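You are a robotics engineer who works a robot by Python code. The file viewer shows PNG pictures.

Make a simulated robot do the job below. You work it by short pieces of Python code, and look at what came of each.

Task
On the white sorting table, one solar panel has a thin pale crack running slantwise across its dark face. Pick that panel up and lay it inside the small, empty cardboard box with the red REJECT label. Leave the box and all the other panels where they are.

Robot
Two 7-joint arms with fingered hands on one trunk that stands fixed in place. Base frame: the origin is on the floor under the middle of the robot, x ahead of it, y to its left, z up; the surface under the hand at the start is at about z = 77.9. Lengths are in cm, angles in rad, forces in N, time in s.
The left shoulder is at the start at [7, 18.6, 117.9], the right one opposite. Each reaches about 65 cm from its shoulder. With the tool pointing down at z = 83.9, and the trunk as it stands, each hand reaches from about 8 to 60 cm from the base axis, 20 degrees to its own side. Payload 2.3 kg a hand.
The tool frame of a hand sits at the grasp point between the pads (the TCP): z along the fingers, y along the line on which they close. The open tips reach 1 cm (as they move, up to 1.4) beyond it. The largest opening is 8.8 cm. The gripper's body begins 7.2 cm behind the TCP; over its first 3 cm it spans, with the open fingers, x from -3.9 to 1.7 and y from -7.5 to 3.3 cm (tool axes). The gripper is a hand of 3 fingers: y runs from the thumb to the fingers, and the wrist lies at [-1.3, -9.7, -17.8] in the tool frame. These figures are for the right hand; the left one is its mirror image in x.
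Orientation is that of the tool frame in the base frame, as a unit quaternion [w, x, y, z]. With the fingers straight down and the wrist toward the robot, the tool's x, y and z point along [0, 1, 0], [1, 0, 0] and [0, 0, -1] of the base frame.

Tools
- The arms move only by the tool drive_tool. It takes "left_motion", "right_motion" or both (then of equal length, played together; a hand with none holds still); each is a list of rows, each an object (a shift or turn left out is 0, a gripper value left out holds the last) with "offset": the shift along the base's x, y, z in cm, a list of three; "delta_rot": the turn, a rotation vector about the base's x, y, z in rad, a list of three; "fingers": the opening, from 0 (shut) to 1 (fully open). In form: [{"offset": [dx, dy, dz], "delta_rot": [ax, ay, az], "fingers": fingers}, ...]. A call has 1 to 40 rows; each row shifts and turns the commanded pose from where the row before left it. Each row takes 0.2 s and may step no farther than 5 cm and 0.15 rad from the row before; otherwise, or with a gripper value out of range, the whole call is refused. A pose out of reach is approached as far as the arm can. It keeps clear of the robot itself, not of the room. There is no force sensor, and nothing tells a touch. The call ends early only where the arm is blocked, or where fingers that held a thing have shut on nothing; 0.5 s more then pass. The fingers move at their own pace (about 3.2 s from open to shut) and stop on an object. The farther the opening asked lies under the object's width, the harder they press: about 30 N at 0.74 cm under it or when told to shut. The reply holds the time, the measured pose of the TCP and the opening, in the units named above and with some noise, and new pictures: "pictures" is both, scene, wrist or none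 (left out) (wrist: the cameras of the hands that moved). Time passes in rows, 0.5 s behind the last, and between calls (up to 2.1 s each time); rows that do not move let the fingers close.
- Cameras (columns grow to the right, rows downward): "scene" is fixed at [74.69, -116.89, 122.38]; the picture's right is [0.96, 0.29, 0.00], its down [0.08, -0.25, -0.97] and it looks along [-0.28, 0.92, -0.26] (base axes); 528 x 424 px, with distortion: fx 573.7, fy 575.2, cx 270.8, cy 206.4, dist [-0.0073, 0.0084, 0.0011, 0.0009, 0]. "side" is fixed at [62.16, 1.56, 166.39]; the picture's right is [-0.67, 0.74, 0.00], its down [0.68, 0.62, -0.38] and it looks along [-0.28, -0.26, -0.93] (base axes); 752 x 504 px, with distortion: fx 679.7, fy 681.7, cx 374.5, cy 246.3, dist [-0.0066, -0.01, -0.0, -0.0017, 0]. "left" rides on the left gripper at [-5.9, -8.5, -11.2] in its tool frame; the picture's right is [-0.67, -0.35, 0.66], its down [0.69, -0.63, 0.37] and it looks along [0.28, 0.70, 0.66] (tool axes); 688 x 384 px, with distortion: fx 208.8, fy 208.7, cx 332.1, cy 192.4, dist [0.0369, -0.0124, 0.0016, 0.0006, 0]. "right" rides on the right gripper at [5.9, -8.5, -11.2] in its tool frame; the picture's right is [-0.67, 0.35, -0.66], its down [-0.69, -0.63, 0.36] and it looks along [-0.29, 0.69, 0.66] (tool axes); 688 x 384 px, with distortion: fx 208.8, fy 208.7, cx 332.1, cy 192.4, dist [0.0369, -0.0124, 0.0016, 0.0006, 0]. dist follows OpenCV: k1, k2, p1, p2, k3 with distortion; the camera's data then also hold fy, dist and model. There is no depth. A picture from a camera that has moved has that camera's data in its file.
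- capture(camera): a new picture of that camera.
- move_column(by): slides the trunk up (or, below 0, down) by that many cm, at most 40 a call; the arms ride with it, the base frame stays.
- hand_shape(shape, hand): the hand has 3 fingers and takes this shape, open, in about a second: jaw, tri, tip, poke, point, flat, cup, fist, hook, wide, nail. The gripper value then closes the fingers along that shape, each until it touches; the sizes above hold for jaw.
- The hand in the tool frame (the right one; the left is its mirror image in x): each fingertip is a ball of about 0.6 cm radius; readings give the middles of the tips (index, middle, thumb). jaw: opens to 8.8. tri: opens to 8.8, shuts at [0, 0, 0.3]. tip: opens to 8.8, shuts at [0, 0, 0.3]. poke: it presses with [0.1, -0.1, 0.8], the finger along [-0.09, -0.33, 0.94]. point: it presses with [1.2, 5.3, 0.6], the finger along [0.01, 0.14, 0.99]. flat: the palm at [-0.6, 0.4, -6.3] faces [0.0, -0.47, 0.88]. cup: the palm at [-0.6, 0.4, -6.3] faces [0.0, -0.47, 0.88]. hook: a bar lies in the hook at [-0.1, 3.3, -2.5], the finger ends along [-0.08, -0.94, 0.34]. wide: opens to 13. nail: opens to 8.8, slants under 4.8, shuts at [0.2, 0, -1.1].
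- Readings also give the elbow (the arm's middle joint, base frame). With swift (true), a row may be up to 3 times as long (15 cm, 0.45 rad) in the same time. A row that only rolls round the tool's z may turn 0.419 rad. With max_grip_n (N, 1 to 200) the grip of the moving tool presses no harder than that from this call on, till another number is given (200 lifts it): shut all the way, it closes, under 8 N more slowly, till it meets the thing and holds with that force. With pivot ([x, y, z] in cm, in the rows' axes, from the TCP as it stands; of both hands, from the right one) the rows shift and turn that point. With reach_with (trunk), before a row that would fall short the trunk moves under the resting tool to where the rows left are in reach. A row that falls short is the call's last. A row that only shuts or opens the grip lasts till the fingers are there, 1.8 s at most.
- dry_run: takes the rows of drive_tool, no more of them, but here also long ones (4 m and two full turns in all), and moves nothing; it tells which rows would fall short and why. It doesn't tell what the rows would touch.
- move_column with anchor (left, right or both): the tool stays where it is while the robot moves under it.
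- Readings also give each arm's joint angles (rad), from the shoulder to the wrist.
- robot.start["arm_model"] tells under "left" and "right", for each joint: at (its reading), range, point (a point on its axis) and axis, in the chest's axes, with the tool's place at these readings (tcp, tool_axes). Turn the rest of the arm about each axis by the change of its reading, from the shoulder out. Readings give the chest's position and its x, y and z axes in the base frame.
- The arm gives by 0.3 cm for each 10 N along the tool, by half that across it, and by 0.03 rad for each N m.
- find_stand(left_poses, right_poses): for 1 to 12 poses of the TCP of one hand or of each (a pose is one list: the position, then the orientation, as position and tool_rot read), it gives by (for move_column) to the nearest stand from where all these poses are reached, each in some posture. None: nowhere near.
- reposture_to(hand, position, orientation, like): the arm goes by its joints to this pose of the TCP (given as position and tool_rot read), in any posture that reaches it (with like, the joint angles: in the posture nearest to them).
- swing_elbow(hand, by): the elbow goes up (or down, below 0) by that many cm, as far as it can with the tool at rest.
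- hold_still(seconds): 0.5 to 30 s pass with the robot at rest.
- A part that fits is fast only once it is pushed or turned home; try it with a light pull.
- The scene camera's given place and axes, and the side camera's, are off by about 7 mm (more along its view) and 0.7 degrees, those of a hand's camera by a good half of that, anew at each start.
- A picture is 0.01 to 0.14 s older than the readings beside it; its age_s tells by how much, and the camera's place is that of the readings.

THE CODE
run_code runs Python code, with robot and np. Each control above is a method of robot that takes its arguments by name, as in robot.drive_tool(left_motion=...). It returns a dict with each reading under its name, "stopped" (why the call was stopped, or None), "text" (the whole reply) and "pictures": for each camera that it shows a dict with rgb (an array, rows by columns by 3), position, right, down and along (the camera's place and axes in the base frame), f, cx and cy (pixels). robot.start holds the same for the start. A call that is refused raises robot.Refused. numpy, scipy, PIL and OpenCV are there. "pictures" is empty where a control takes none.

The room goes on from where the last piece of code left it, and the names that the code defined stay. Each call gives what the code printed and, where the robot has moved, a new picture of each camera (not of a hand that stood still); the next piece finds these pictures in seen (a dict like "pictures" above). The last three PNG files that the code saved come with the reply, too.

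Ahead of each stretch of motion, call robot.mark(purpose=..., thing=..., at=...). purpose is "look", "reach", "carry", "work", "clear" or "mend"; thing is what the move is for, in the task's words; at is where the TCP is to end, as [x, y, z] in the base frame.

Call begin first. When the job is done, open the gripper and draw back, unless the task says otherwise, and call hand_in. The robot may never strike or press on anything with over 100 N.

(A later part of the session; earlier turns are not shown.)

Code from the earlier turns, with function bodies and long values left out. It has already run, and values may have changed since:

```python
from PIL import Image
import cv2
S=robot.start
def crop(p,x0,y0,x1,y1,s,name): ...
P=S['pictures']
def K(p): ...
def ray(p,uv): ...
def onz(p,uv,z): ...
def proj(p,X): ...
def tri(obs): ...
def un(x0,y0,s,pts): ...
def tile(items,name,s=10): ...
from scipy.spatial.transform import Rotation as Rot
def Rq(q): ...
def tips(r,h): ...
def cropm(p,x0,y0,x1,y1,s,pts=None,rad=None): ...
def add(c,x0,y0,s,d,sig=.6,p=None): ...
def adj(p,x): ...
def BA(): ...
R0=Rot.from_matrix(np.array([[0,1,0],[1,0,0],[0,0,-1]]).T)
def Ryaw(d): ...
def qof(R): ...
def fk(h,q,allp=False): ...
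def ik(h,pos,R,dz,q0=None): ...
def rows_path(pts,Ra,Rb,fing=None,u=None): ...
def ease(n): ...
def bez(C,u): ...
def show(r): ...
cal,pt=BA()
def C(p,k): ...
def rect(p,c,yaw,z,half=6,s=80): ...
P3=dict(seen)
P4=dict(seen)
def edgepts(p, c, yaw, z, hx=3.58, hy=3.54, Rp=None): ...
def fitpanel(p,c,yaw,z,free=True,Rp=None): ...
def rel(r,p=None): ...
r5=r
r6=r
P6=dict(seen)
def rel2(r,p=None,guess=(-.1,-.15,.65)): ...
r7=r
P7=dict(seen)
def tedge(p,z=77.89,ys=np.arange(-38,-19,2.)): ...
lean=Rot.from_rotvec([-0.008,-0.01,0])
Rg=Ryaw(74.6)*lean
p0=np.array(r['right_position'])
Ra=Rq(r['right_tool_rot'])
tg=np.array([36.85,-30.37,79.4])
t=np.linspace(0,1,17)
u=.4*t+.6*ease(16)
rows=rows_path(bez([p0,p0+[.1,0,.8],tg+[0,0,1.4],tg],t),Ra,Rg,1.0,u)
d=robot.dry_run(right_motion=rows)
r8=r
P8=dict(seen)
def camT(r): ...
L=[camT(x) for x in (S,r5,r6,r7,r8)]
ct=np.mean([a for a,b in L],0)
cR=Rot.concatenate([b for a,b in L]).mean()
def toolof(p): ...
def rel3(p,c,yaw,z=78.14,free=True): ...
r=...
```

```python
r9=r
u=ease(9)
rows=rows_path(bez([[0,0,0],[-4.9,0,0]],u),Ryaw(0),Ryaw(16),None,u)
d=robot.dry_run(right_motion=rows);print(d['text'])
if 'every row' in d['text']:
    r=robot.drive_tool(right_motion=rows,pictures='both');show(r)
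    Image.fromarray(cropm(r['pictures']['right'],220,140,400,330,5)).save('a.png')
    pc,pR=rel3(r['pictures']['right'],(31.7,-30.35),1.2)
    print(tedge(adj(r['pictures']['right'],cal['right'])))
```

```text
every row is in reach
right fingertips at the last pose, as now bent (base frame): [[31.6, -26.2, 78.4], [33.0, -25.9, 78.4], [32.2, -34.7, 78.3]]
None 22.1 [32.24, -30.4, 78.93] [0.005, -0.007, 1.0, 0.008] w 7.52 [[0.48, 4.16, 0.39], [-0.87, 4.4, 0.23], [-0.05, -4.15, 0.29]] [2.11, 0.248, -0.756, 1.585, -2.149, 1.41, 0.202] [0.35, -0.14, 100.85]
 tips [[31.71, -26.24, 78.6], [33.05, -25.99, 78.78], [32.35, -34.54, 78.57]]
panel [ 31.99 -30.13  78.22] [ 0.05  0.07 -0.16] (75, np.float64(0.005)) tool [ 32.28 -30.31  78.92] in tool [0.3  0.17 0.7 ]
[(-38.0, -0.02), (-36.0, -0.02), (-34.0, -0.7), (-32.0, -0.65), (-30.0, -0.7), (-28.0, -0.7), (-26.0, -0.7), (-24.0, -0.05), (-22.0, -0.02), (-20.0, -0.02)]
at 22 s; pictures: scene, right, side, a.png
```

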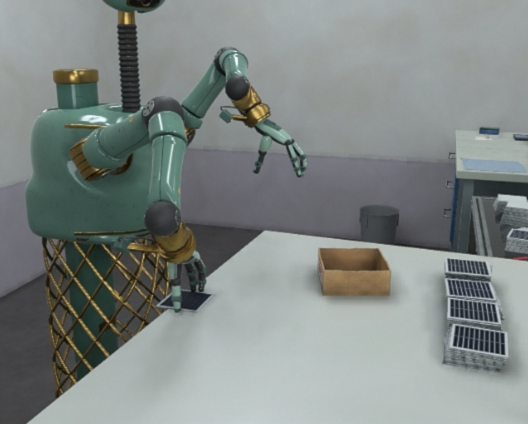

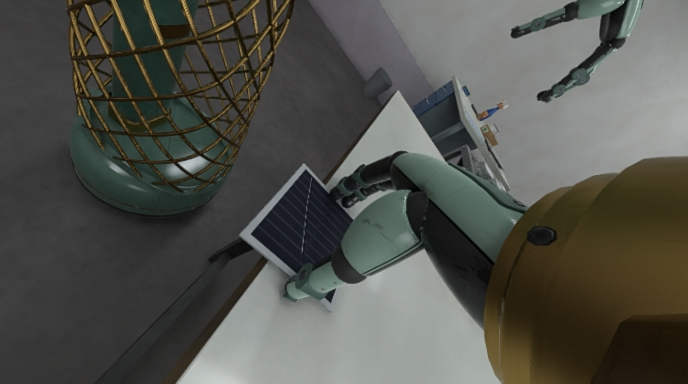

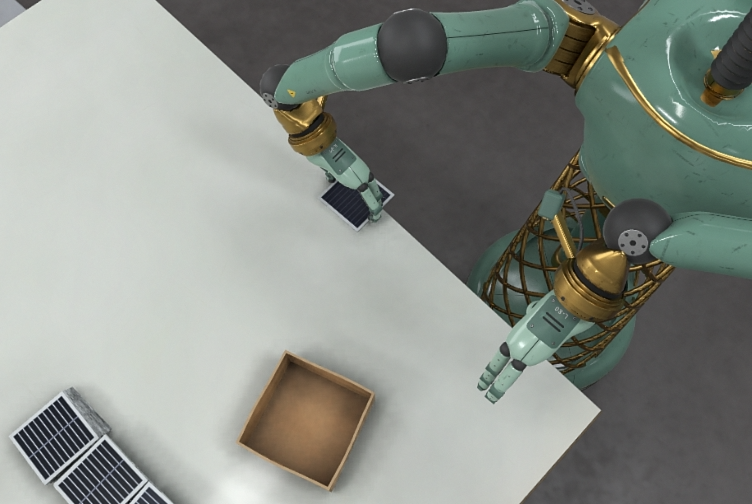

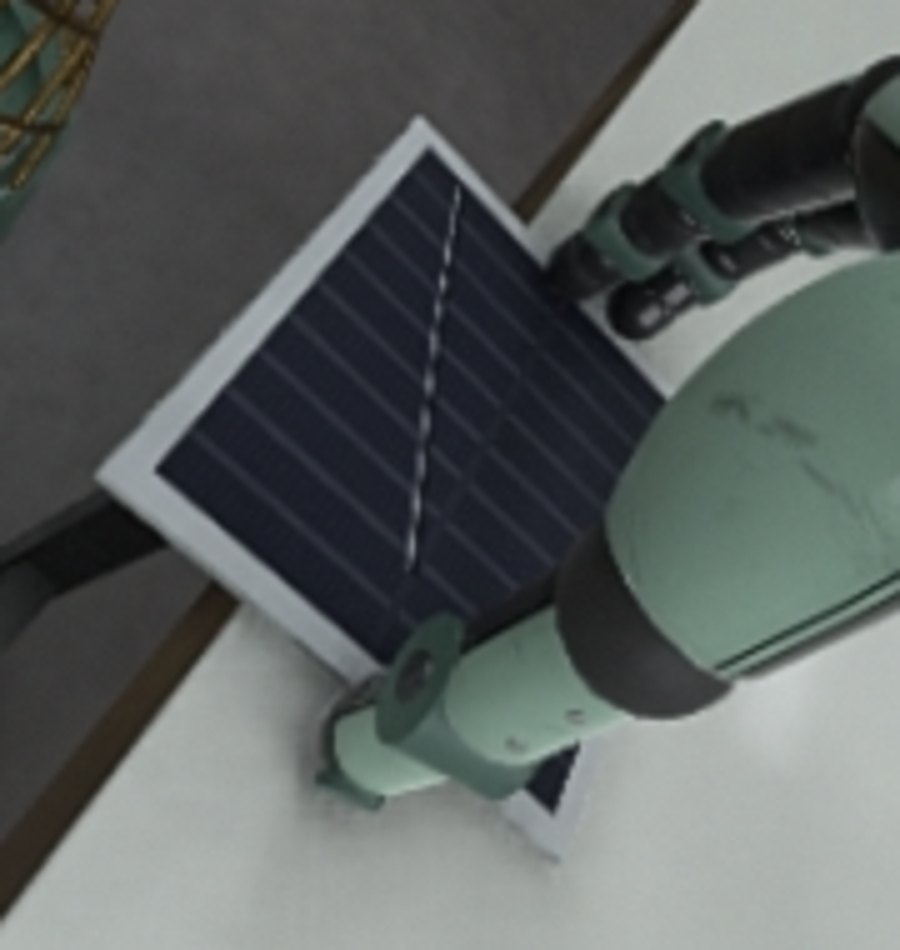

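```python
r10=r
rows=[dict(offset=[-.27,0,0],delta_rot=[0,0,.015]),dict(offset=[-.23,0,0],delta_rot=[0,0,.015]),dict(offset=[0,0,.15],fingers=1.0),dict(offset=[0,0,.2],fingers=1.0)]
r=robot.drive_tool(right_motion=rows,pictures='both');show(r)
Image.fromarray(cropm(r['pictures']['right'],220,140,400,330,5)).save('a.png')
pc,pR=rel3(r['pictures']['right'],(31.55,-30.15),1.2)
print(tedge(adj(r['pictures']['right'],cal['right']),pc[2]-.26))
```

```text
None 23.4 [31.66, -30.47, 78.9] [0.005, -0.022, 1.0, 0.007] w 8.33 [[0.48, 4.99, 0.15], [-0.92, 5.04, 0.34], [-0.1, -5.03, 0.14]] [2.124, 0.239, -0.766, 1.613, -2.168, 1.408, 0.168] [0.52, -0.34, 100.84]
 tips [[30.96, -25.5, 78.81], [32.36, -25.39, 78.64], [31.98, -35.49, 78.69]]
panel [29.53  3.35 90.19] [0.  0.  0.2] (0, np.float64(0.0)) tool [ 31.63 -30.33  78.95] in tool [  0.46  33.9  -10.74]
[(-38.0, -0.7), (-36.0, -0.7), (-34.0, -0.7), (-32.0, -0.35), (-30.0, -0.42), (-28.0, -0.7), (-26.0, -0.7), (-24.0, -0.7), (-22.0, -0.7), (-20.0, -0.7)]
at 23 s; pictures: scene, right, side, a.png
```

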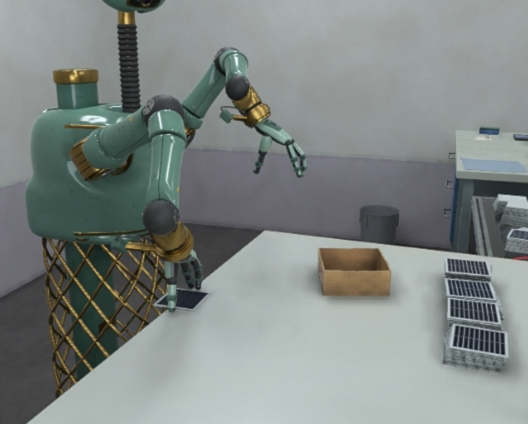

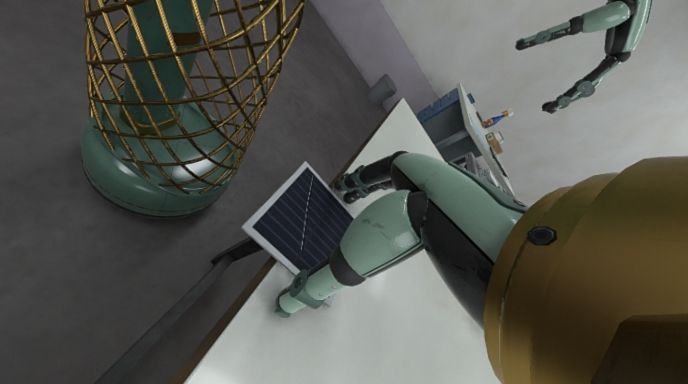

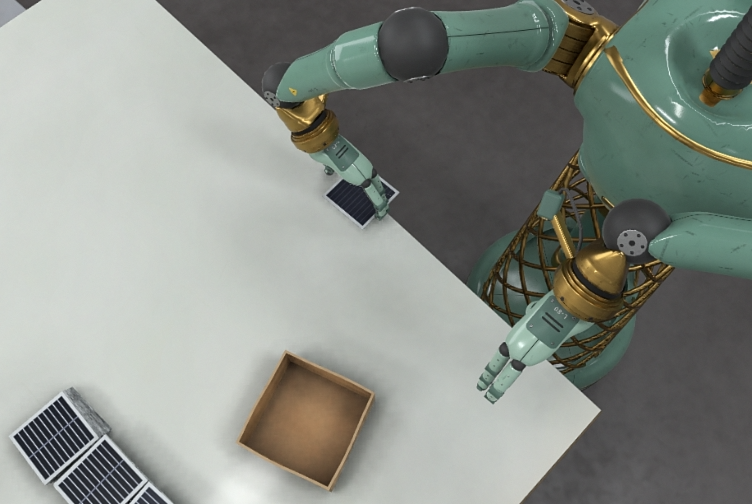

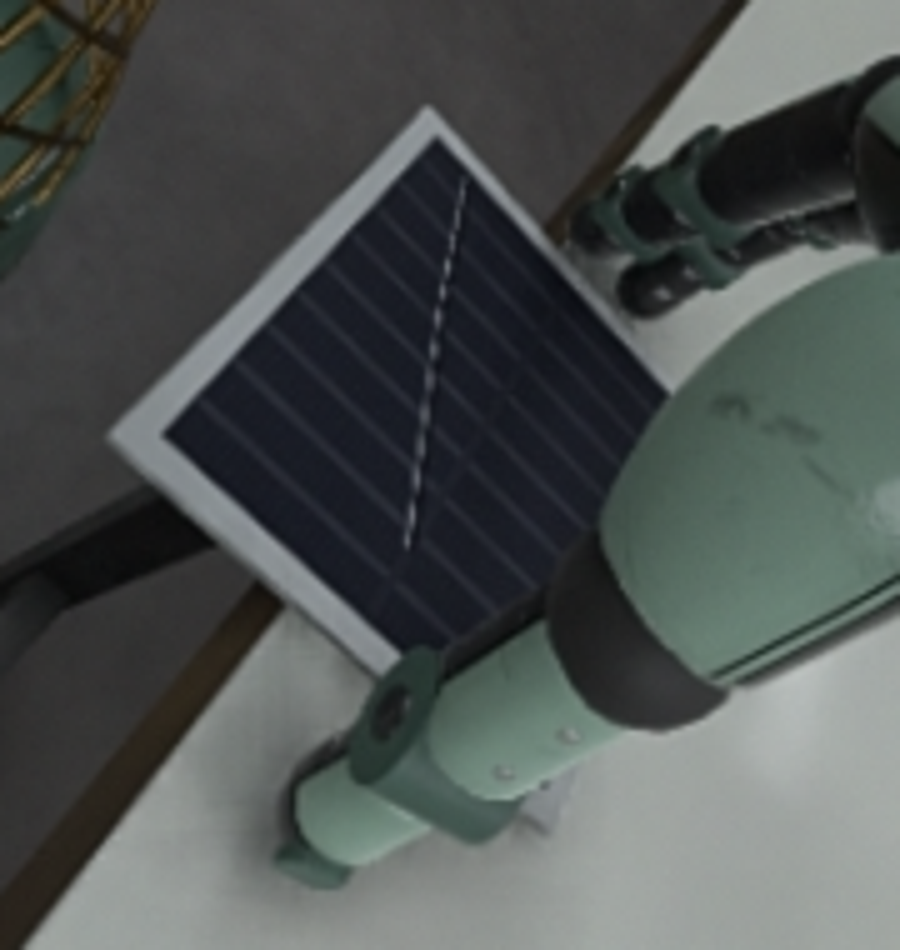

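```python
r11=r;P11=dict(seen)
q=adj(r['pictures']['right'],cal['right'])
a,b=[onz(q,u_,78.2) for u_ in un(220,140,5,[(437,134),(161,435)])];print(a,b)
e=(a-b)/np.linalg.norm(a-b);c0=(a+b)/2+3.54*np.array([e[1],-e[0],0]);y0=np.degrees(np.arctan2(-e[0],e[1]));print(c0,y0)
for p in (r['pictures']['right'],P11['right']):
    pc,pR=rel3(p,c0,y0,78.2);print(tedge(adj(p,cal['right']),pc[2]-.26))
    print('tool yaw',(toolof(p)[1]*R0.inv()).as_euler('xyz',degrees=True))
im=rect(C(P11,'right'),pc,pR.as_euler('xyz',degrees=True)[2],pc[2],half=7.5,s=60);cv2.rectangle(im,(210,210),(690,690),(255,0,0),1);Image.fromarray(im).save('a.png')
im=rect(C(P11,'side'),pc,pR.as_euler('xyz',degrees=True)[2],78.14,half=7.5,s=60);cv2.rectangle(im,(210,210),(690,690),(255,0,0),1);Image.fromarray(im).save('b.png')
```

```text
[ 27.67 -26.3   78.2 ] [ 27.7  -33.44  78.2 ]
[ 31.23 -29.85  78.2 ] 0.2847958383309074
panel [ 31.23 -29.81  78.13] [0.04 0.02 0.19] (84, np.float64(0.004)) tool [ 31.63 -30.33  78.95] in tool [0.39 0.53 0.83]
[(-38.0, -0.07), (-36.0, -0.1), (-34.0, -0.08), (-32.0, 0.6), (-30.0, -0.67), (-28.0, -0.7), (-26.0, -0.7), (-24.0, -0.7), (-22.0, -0.7), (-20.0, -0.1)]
tool yaw [-0.64 -0.85 92.58]
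panel [ 31.22 -29.82  78.15] [-0.1   0.    0.18] (82, np.float64(0.004)) tool [ 31.63 -30.33  78.95] in tool [0.39 0.51 0.8 ]
[(-38.0, -0.1), (-36.0, -0.1), (-34.0, -0.08), (-32.0, 0.6), (-30.0, -0.52), (-28.0, -0.7), (-26.0, -0.7), (-24.0, -0.7), (-22.0, -0.7), (-20.0, -0.13)]
tool yaw [-0.64 -0.85 92.58]
at 23 s; pictures: a.png, b.png
```

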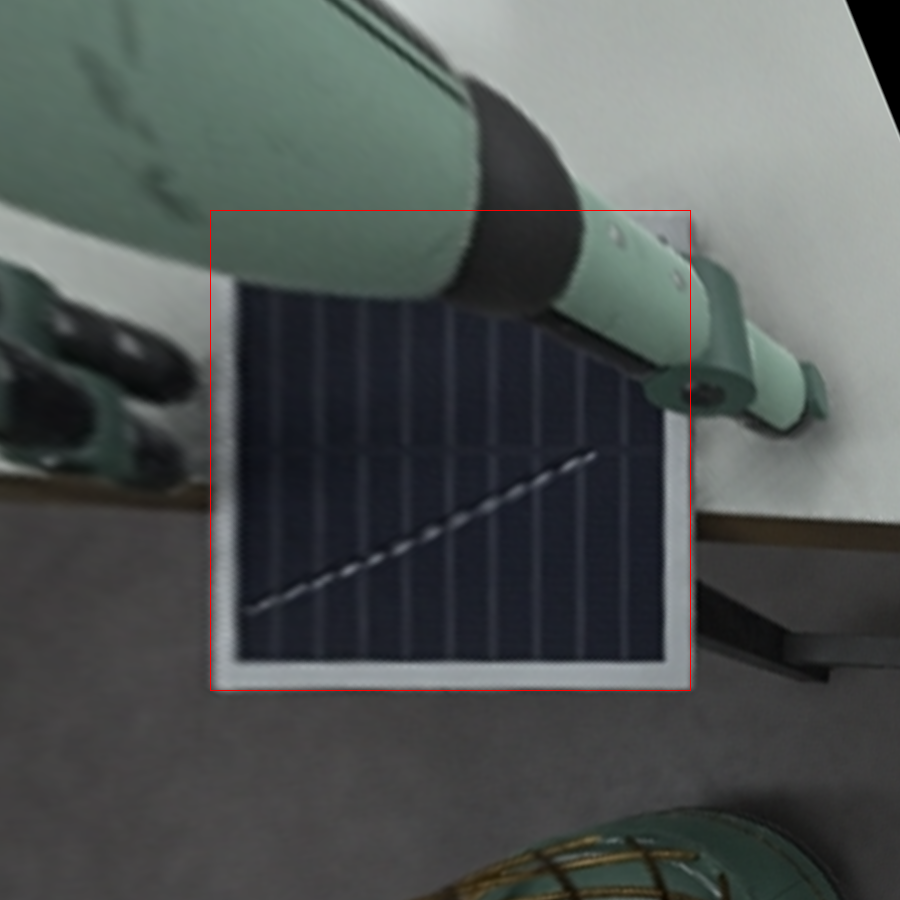

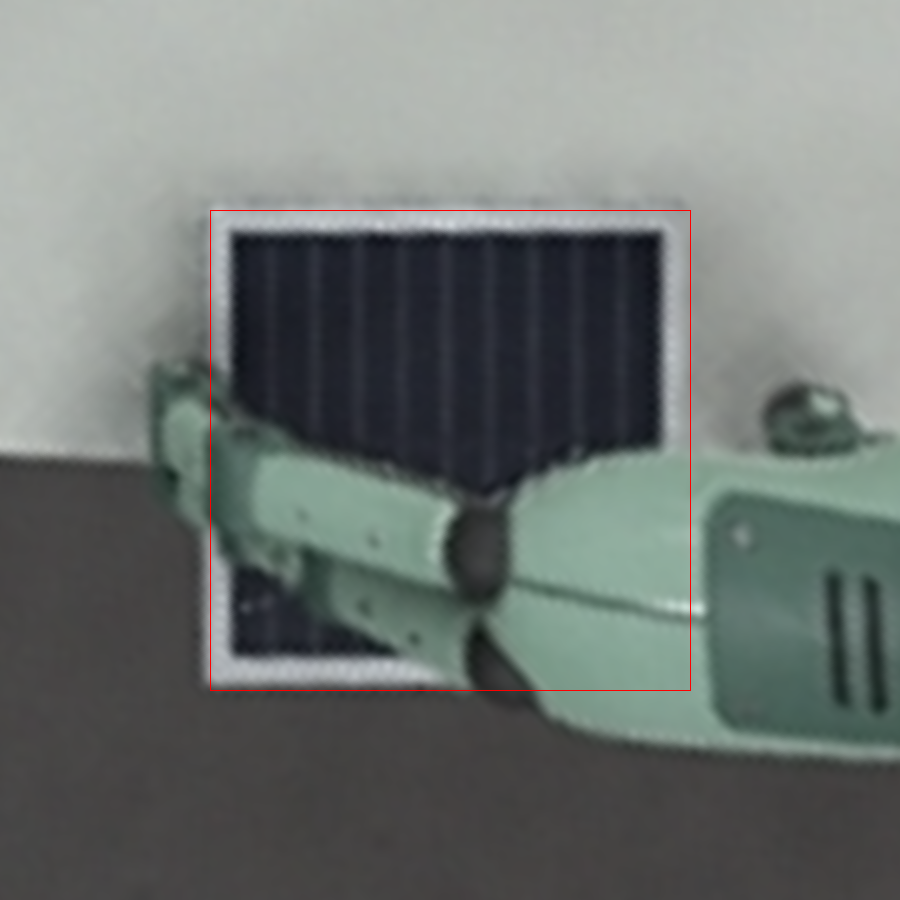

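```python
robot.mark(purpose='reach',thing='cracked solar panel',at=[29.08,-29.78,78.15])
p0,Ra=toolof(P11['right']);Rg=Ryaw(90.3)
pts=np.array([p0,p0+[-.1,.35,.08],p0+[-.6,.53,.12],p0+[-1.4,.56,.12],p0+[-2.1,.56,.08],p0+[-2.5,.56,-.03],p0+[-2.55,.56,-.3],p0+[-2.55,.56,-.6],p0+[-2.55,.56,-.82]])
rows=rows_path(pts,Ra,Rg,1.0,np.array([0,.15,.4,.7,.9,1,1,1,1]))
d=robot.dry_run(right_motion=rows);print(d['text'])
if 'every row' in d['text']:
    r=robot.drive_tool(right_motion=rows,pictures='both');show(r)
    Image.fromarray(cropm(r['pictures']['right'],240,140,420,330,5)).save('a.png')
    Image.fromarray(cropm(r['pictures']['scene'],135,250,225,330,10)).save('b.png')
    pc,pR=rel3(r['pictures']['right'],(31.23,-29.82),.2)
```

```text
every row is in reach
right fingertips at the last pose, as now bent (base frame): [[28.6, -24.9, 78.0], [30.0, -24.9, 77.9], [29.1, -34.9, 78.1]]
None 25.4 [29.2, -29.86, 78.13] [-0.001, -0.001, 1.0, -0.002] w 7.98 [[0.51, 4.93, 0.14], [-0.92, 5.04, 0.34], [-0.02, -5.1, 0.14]] [2.154, 0.222, -0.785, 1.782, -2.136, 1.323, 0.082] [0.5, -0.34, 100.84]
 tips [[28.68, -24.93, 77.97], [30.11, -24.82, 77.77], [29.23, -34.96, 78.01]]
panel [ 31.27 -29.9   78.12] [-0.07  0.23  0.26] (83, np.float64(0.006)) tool [ 29.16 -29.81  78.11] in tool [-2.11 -0.09 -0.01]
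at 26 s; pictures: scene, right, side, a.png, b.png
```

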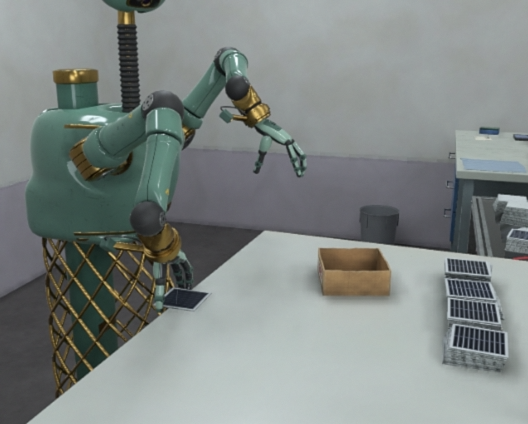

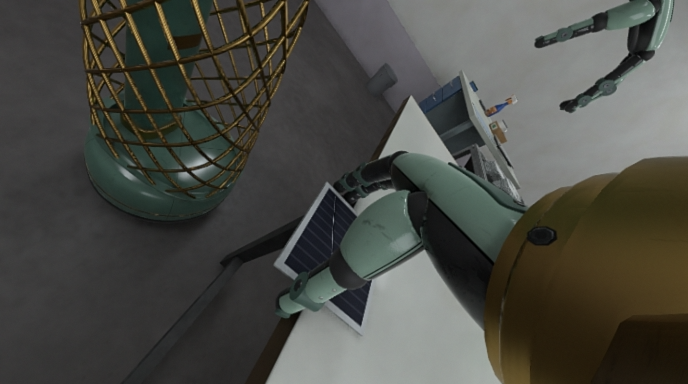

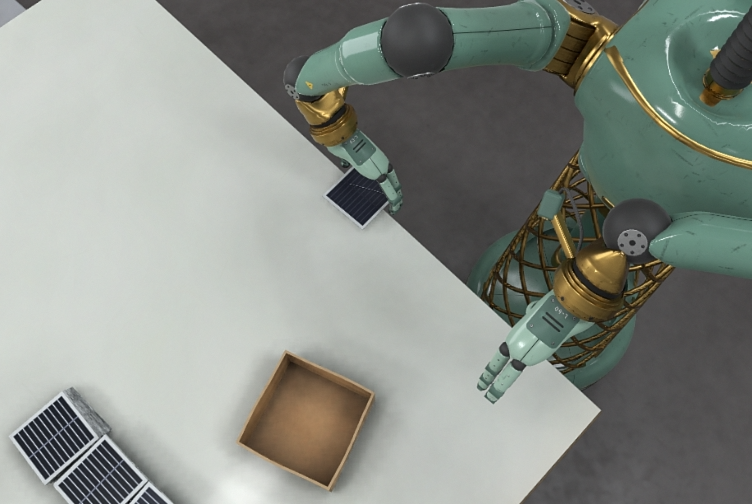

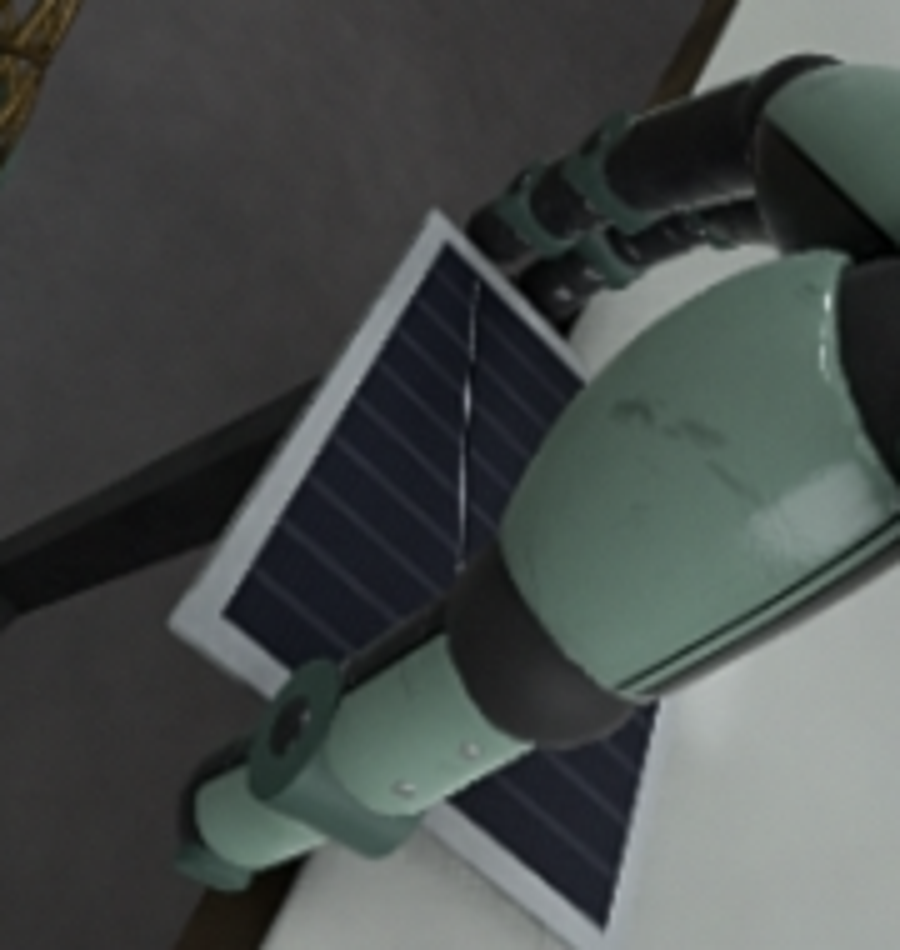

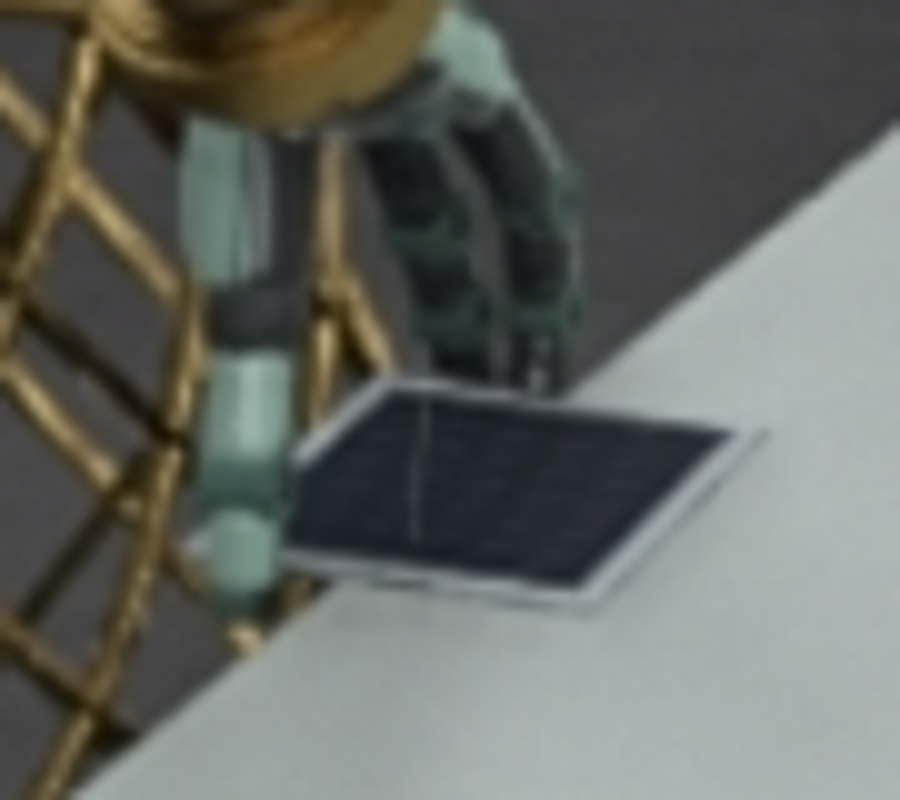

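```python
r12=r
r=robot.drive_tool(right_motion=[dict(fingers=0.7)],max_grip_n=8,pictures='both');show(r)
Image.fromarray(cropm(r['pictures']['right'],250,150,420,345,5)).save('a.png')
Image.fromarray(cropm(r['pictures']['scene'],135,250,225,330,10)).save('b.png')
pc,pR=rel3(r['pictures']['right'],(31.25,-29.88),.2)
```

```text
None 28.6 [29.21, -29.86, 78.12] [-0.001, 0.0, 1.0, -0.002] w 7.57 [[0.5, 4.44, 0.27], [-0.99, 4.48, 0.29], [-0.01, -4.34, 0.21]] [2.154, 0.222, -0.784, 1.78, -2.136, 1.323, 0.084] [0.5, -0.34, 100.84]
 tips [[28.71, -25.42, 77.83], [30.2, -25.38, 77.81], [29.22, -34.2, 77.93]]
panel [ 31.3  -29.85  78.19] [ 0.44 -0.99  0.4 ] (79, np.float64(0.006)) tool [ 29.17 -29.81  78.11] in tool [-2.13 -0.04 -0.08]
at 29 s; pictures: scene, right, side, a.png, b.png
```

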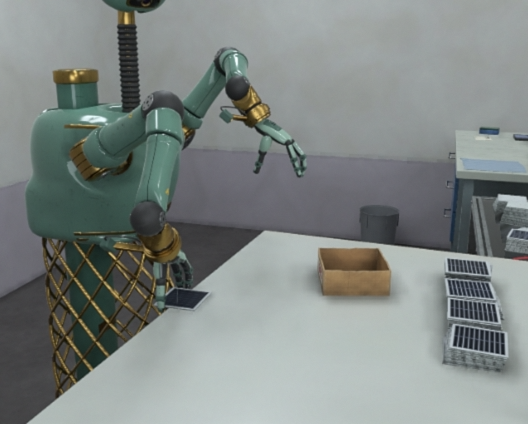

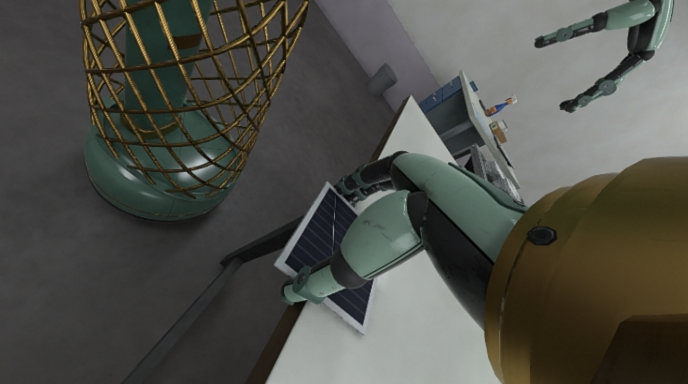

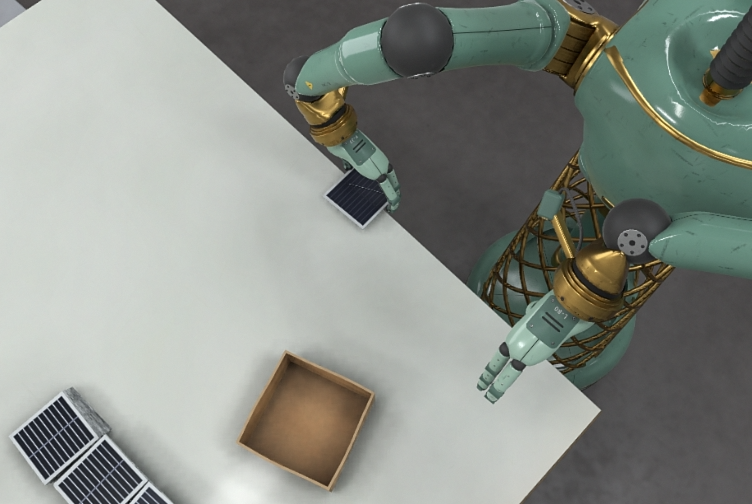

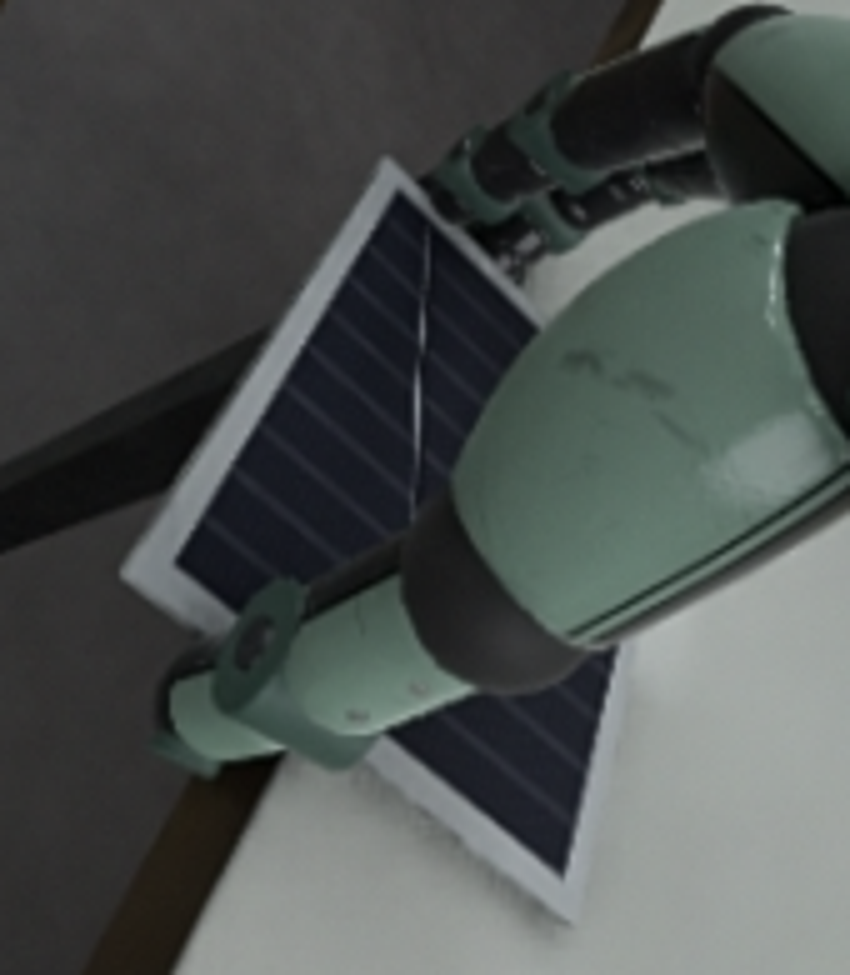

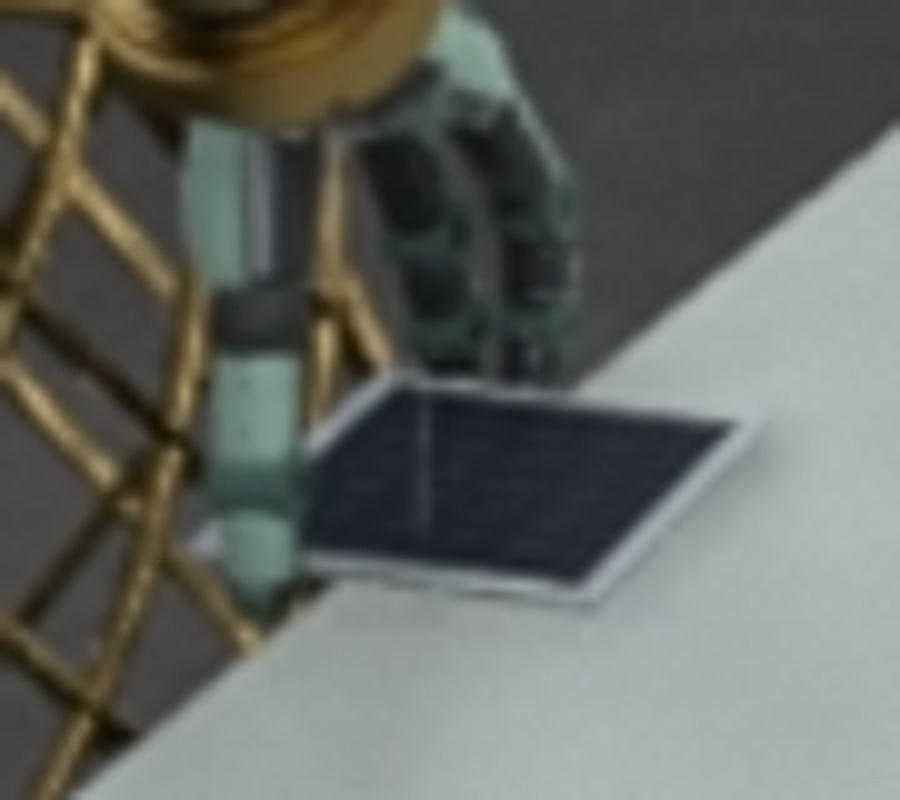

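```python
r13=r;P13=dict(seen)
pc,pR=rel3(P13['right'],(31.28,-29.86),.3,78.19)
t_,Rt_=toolof(P13['right']);inT=Rt_.inv().apply(pc-t_);inR=Rt_.inv()*pR
def held(p):
    t,Rt=toolof(p);q=adj(p,cal['right']);c=t+Rt.apply(inT);Rp=Rt*inR
    for k in range(2):
        o=fitpanel(q,c,0,c[2],True,Rp);c=o[0];Rp=Rot.from_rotvec(np.radians(o[1]))*Rp
    print('panel',c,Rp.as_euler('xyz',degrees=True),o[2:],'tool',t,'in tool',Rt.inv().apply(c-t),'turn in hand',np.degrees((Rt.inv()*Rp*inR.inv()).as_rotvec()));return c,Rp
robot.mark(purpose='carry',thing='cracked solar panel',at=[58.9,-10.3,79.1])
rows=[dict(offset=o) for o in ([0,0,.4],[0,0,.7],[.5,.1,.7],[1.3,.5,.5],[1.5,.7,.3],[.9,.5,.2])]
r=robot.drive_tool(right_motion=rows,pictures='both');show(r)
Image.fromarray(cropm(r['pictures']['right'],250,150,420,345,5)).save('a.png')
Image.fromarray(cropm(r['pictures']['scene'],155,240,245,320,10)).save('b.png')
held(r['pictures']['right'])
```

```text
panel [ 31.3  -29.85  78.19] [ 0.46 -1.    0.4 ] (80, np.float64(0.006)) tool [ 29.17 -29.81  78.11] in tool [-2.13 -0.04 -0.08]
None 30.1 [33.35, -28.11, 81.07] [-0.002, -0.001, 1.0, -0.002] w 7.52 [[0.42, 4.37, 0.35], [-0.98, 4.46, 0.44], [-0.02, -4.5, 0.23]] [2.18, 0.122, -0.761, 1.653, -2.121, 1.421, 0.281] [0.54, -0.3, 100.84]
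 tips [[32.92, -23.74, 80.7], [34.32, -23.65, 80.61], [33.38, -32.61, 80.86]]
panel [ 35.53 -28.11  81.1 ] [0.84 0.14 0.51] (82, np.float64(0.005)) tool [ 33.4  -27.99  81.07] in tool [-2.12 -0.11 -0.04] turn in hand [-0.34  1.05 -0.2 ]
at 30 s; pictures: scene, right, side, a.png, b.png
```

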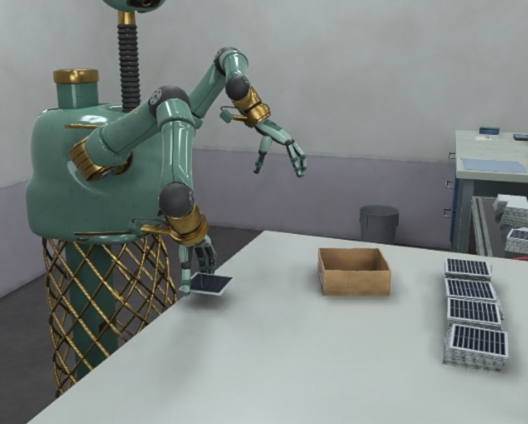

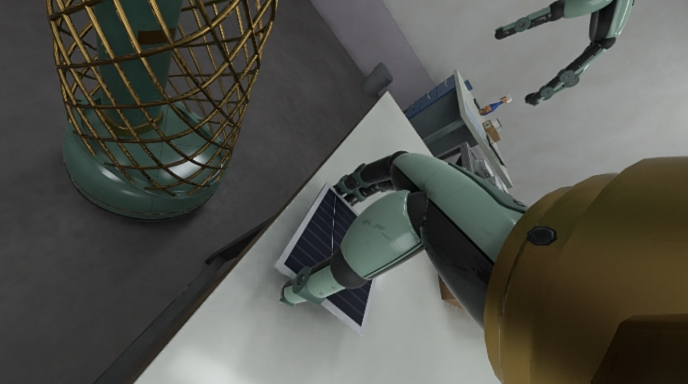

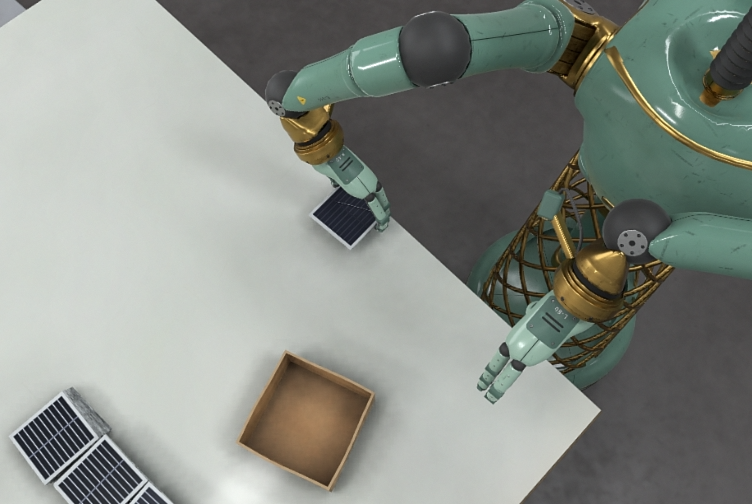

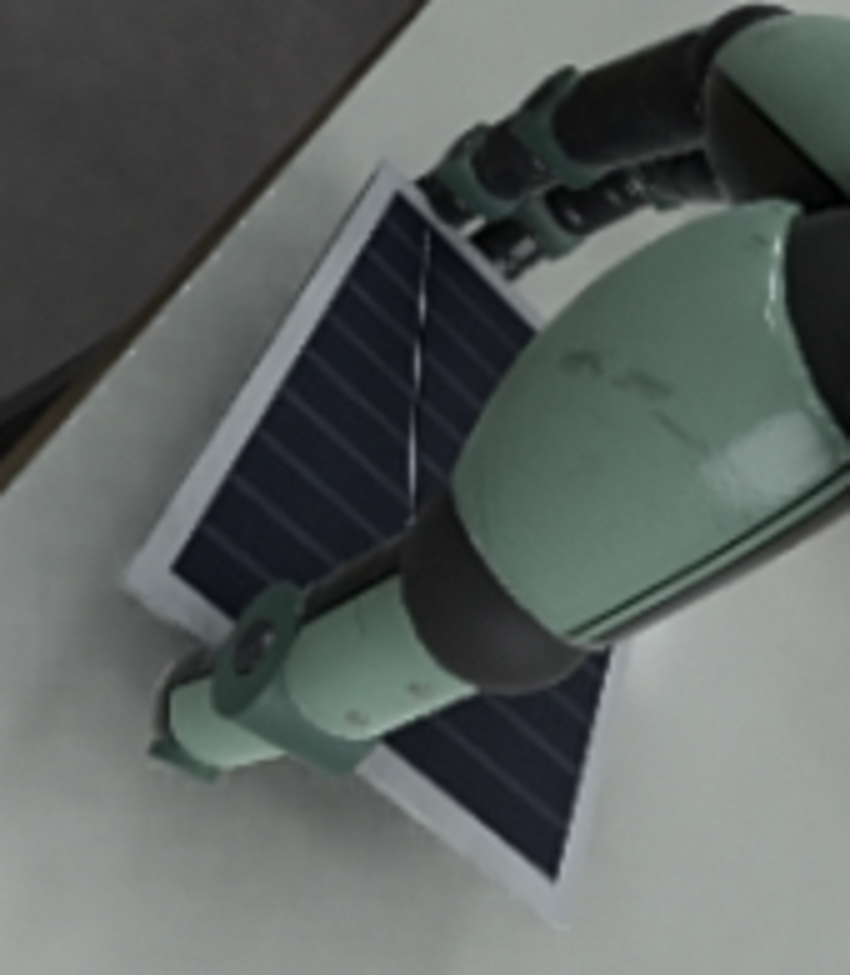

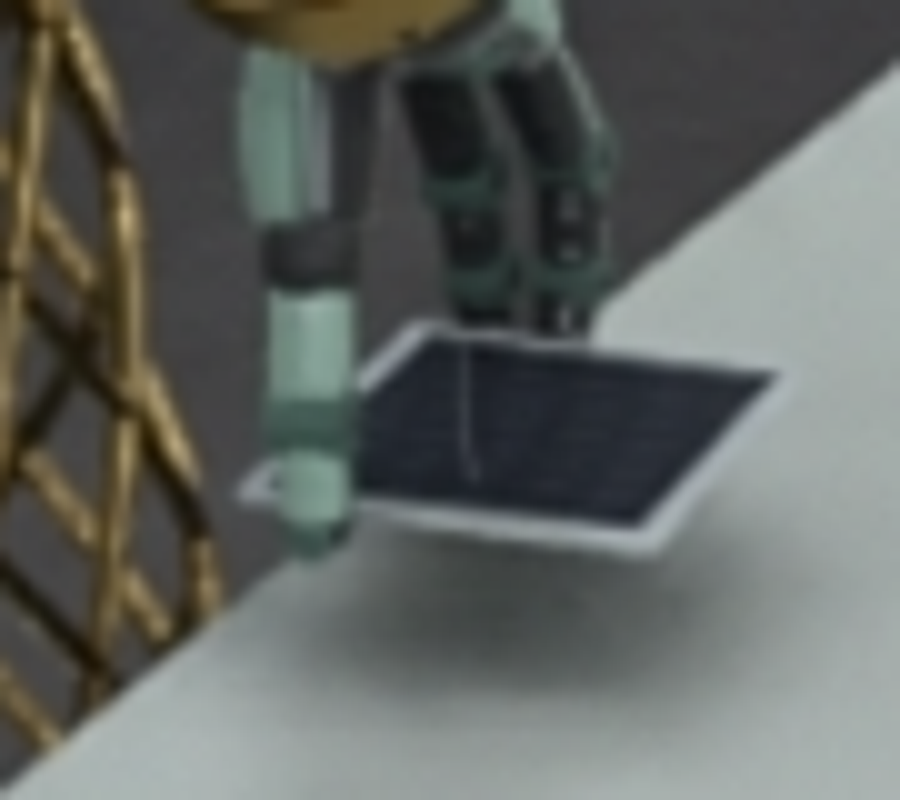

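```python
r14=r;P14=dict(seen)
pc,pR=held(P14['right']);t_,Rt_=toolof(P14['right']);inT=Rt_.inv().apply(pc-t_);inR=Rt_.inv()*pR
print('box unchanged',np.abs(cv2.GaussianBlur(P14['side']['rgb'][345:500,230:385].astype(float),(5,5),1)-cv2.GaussianBlur(P['side']['rgb'][345:500,230:385].astype(float),(5,5),1)).max())
B=np.array([pt[n] for n in 'ABCD']);bc=B.mean(0);byaw=16.85;Rb=Rot.from_euler('z',byaw,degrees=True)
circ=np.array([[0,-4.9,.2,.65],[0,-4.45,-1.7,.8],[.45,4.8,.3,.65],[-.95,4.8,.4,.6],[-1.1,4.95,-1,.75],[-1.4,5.2,-3.7,.85]]+[[-2.2+a*3.98,-.05+b*3.98,.2,0] for a in(1,-1) for b in(1,-1)])
best={}
for yaw in range(-10,22,3):
    L=Rb.inv().apply(Ryaw(yaw).apply(circ[:,:3]))[:,:2];hi=(L+circ[:,3:]).max(0);lo=(L-circ[:,3:]).min(0)
    tcp=bc+Rb.apply(np.r_[-(hi+lo)/2,0]);best[yaw]=tcp;q,e=ik('right',[tcp[0],tcp[1],79.2],Ryaw(yaw),-17);q2,e2=ik('right',[tcp[0],tcp[1],85.3],Ryaw(yaw),-17)
    print(yaw,(11.8-(hi-lo))/2,tcp,round(q[3],2),round(q2[3],2))
yawB=2;tg=np.r_[best[yawB][:2],85.2];Rp_=Ryaw(yawB)
n=18;u=.25*np.linspace(0,1,n+1)+.75*ease(n)
pts=bez([t_,[39,-25,86.5],[52,-13.5,87.3],tg],u);ur=np.minimum(1,u/.95)
rows=rows_path(pts,Rt_,Rp_,None,ur)
rv=(Rp_*Rt_.inv()).as_rotvec()
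for p_,k in zip(pts,ur):
    W=p_+(Rot.from_rotvec(rv*k)*Rt_).apply(circ[:,:3]);L=Rb.inv().apply(W-bc);dd=np.linalg.norm(np.maximum(np.c_[np.abs(L[:,:2])-6.2,L[:,2]],0),axis=1)-circ[:,3];print(p_,round(dd.min(),1),end=' | ')
print(max(np.linalg.norm(x['delta_rot']) for x in rows))
print(robot.dry_run(right_motion=rows+[dict(offset=[0,0,-1])]*6)['text'])
```

```text
panel [ 35.53 -28.11  81.11] [0.82 0.16 0.5 ] (82, np.float64(0.005)) tool [ 33.4  -27.99  81.07] in tool [-2.12 -0.11 -0.04] turn in hand [-0.32  1.07 -0.2 ]
box unchanged 17.42407203564096
-10 [0.14 0.55] [ 59.5  -10.49  82.9 ] 0.48 0.52
-7 [0.2  0.65] [ 59.34 -10.49  82.9 ] 0.55 0.58
-4 [0.27 0.76] [ 59.19 -10.48  82.9 ] 0.61 0.73
-1 [0.35 0.89] [ 59.03 -10.49  82.9 ] 0.65 0.69
2 [0.4  1.03] [ 58.83 -10.51  82.9 ] 0.69 0.71
5 [0.35 1.19] [ 58.74 -10.51  82.9 ] 0.7 0.73
8 [0.27 1.36] [ 58.7 -10.5  82.9] 0.7 0.72
11 [0.2  1.54] [ 58.66 -10.49  82.9 ] 0.69 0.72
14 [0.14 1.73] [ 58.62 -10.49  82.9 ] 0.68 0.7
17 [0.1  1.91] [ 58.58 -10.5   82.9 ] 0.65 0.68
20 [0.07 1.71] [ 58.55 -10.51  82.9 ] 0.62 0.65
[ 33.4  -27.99  81.07] 16.2 | [ 33.76 -27.8   81.4 ] 15.7 | [ 34.36 -27.44  81.91] 14.9 | [ 35.23 -26.89  82.53] 13.9 | [ 36.38 -26.13  83.21] 12.5 | [ 37.8  -25.12  83.91] 10.9 | [ 39.49 -23.89  84.56] 9.1 | [ 41.4  -22.47  85.14] 7.2 | [ 43.48 -20.9   85.61] 5.4 | [ 45.65 -19.25  85.96] 3.9 | [ 47.85 -17.6   86.18] 2.7 | [ 49.99 -16.03  86.27] 2.4 | [ 52.   -14.61  86.24] 2.3 | [ 53.81 -13.38  86.13] 2.2 | [ 55.38 -12.38  85.94] 2.0 | [ 56.67 -11.61  85.73] 1.8 | [ 57.68 -11.06  85.51] 1.6 | [ 58.4  -10.71  85.33] 1.4 | [ 58.83 -10.51  85.2 ] 1.3 | 0.12304931153309226
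every row is in reach
right fingertips at the last pose, as now bent (base frame): [[63.0, -9.9, 78.8], [63.2, -11.4, 78.7], [54.3, -10.7, 78.9]]
at 30 s; pictures: scene, side
```

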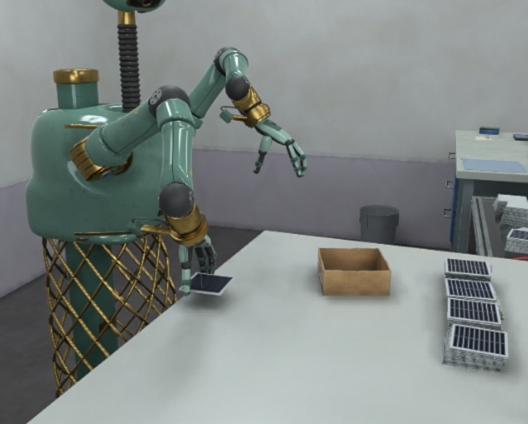

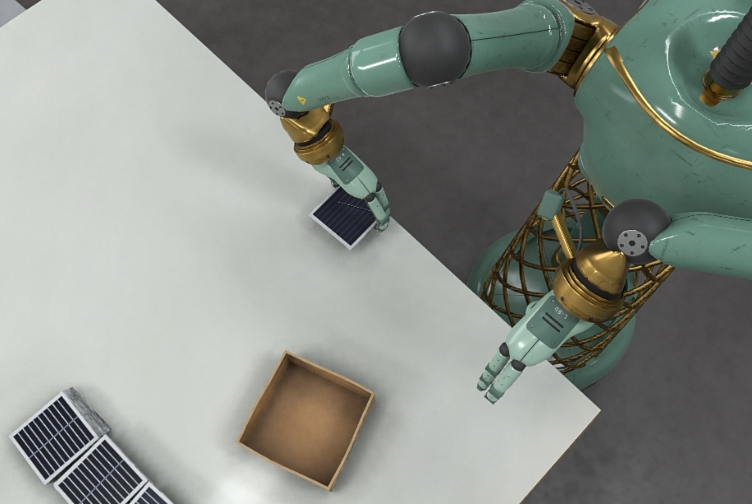

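```python
robot.mark(purpose='carry',thing='cracked solar panel',at=[58.83,-10.51,79.2])
r=robot.drive_tool(right_motion=rows,pictures='both');show(r)
held(r['pictures']['right'])
```

```text
None 35.0 [57.28, -11.4, 85.44] [0.0, 0.682, 0.732, 0.0] w 7.61 [[0.57, 4.34, 0.29], [-0.98, 4.46, 0.44], [0.07, -4.41, 0.26]] [2.073, -0.389, -0.48, 1.025, -2.21, 0.585, 2.704] [0.63, -0.13, 100.92]
 tips [[61.57, -10.52, 85.15], [61.8, -12.06, 85.0], [52.88, -11.64, 85.18]]
panel [ 57.52 -13.36  85.45] [  1.49   0.14 -85.5 ] (76, np.float64(0.006)) tool [ 57.45 -11.25  85.44] in tool [-2.11 -0.08 -0.01] turn in hand [-0.35  0.17  0.1 ]
at 35 s; pictures: scene, right, side
```

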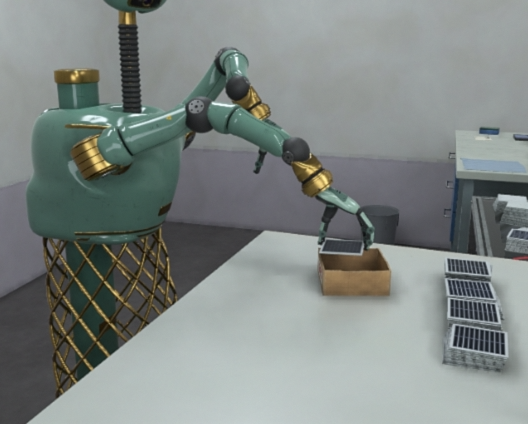

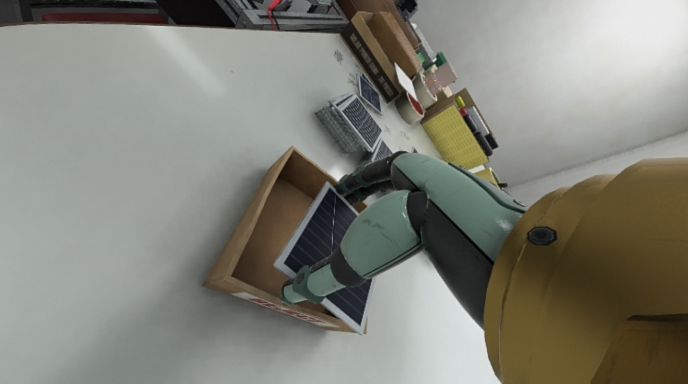

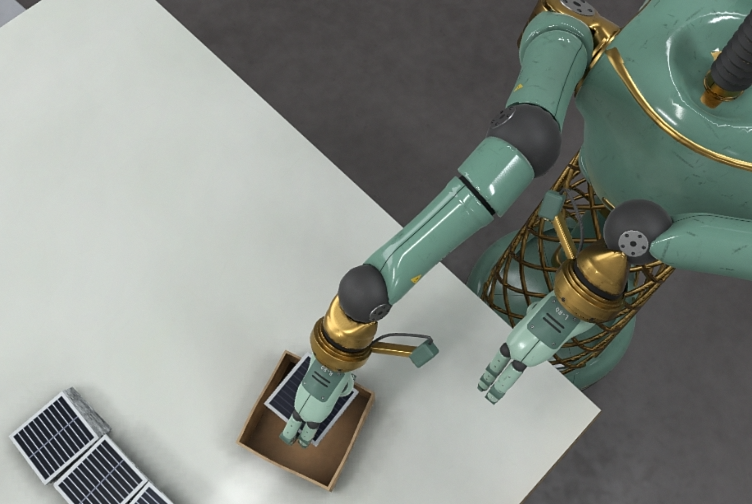

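```python
r15=r;P15=dict(seen)
print(r['text'])
held(P15['right'])
t_,Rt_=toolof(P15['right'])
print(t_,(Rt_*R0.inv()).as_euler('xyz',degrees=True))
print(robot.dry_run(right_motion=[dict(offset=[0,0,0])])['text'])
print(robot.dry_run(right_motion=rows_path(bez([t_,tg],np.linspace(0,1,4)),Rt_,Rp_)+[dict(offset=[0,0,-1])]*6)['text'])
```

```text
clock: 35.0
left_position: [40.19, 1.44, 95.98]
left_tool_rot: [-0.001, 0.707, 0.707, 0.0]
left_width: 8.77
left_shape: jaw
left_fingertips: [[-0.5, 4.87, 0.23], [0.92, 4.99, 0.29], [-0.02, -4.93, 0.01]]
left_joint angles: [2.541, 0.199, 1.054, 1.812, 1.801, 1.075, -1.672]
left_elbow: [20.56, 21.1, 119.14]
right_position: [57.28, -11.4, 85.44]
right_tool_rot: [0.0, 0.682, 0.732, 0.0]
right_width: 7.61
right_shape: jaw
right_fingertips: [[0.57, 4.34, 0.29], [-0.98, 4.46, 0.44], [0.07, -4.41, 0.26]]
right_joint angles: [2.073, -0.389, -0.48, 1.025, -2.21, 0.585, 2.704]
right_elbow: [26.64, -10.82, 109.27]
right hand out of reach, approached as far as the arm can: row 16 (row 16: the arm would meet the robot's body; short by 0.4 cm and 0.035 rad)
right joints allow a turn about the tool's z of: [0.0, -0.698]
trunk travel left (down, up): [-56.7, 27.3]
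chest position: [0.63, -0.13, 100.92]
chest axes: [[1.0, 0.0, -0.0056], [0.0, 1.0, 0.0001], [0.0056, -0.0001, 1.0]]
panel [ 57.52 -13.36  85.46] [  1.47   0.16 -85.5 ] (75, np.float64(0.006)) tool [ 57.45 -11.25  85.44] in tool [-2.11 -0.08 -0.01] turn in hand [-0.33  0.2   0.1 ]
[ 57.45 -11.25  85.44] [-0.02 -0.09  4.07]
every row is in reach
right fingertips at the last pose, as now bent (base frame): [[61.6, -10.5, 85.2], [61.7, -12.0, 85.1], [52.9, -11.6, 85.3]]
every row is in reach
right fingertips at the last pose, as now bent (base frame): [[63.0, -9.9, 79.0], [63.1, -11.4, 78.9], [54.2, -10.7, 79.0]]
at 35 s; pictures: scene, side
```

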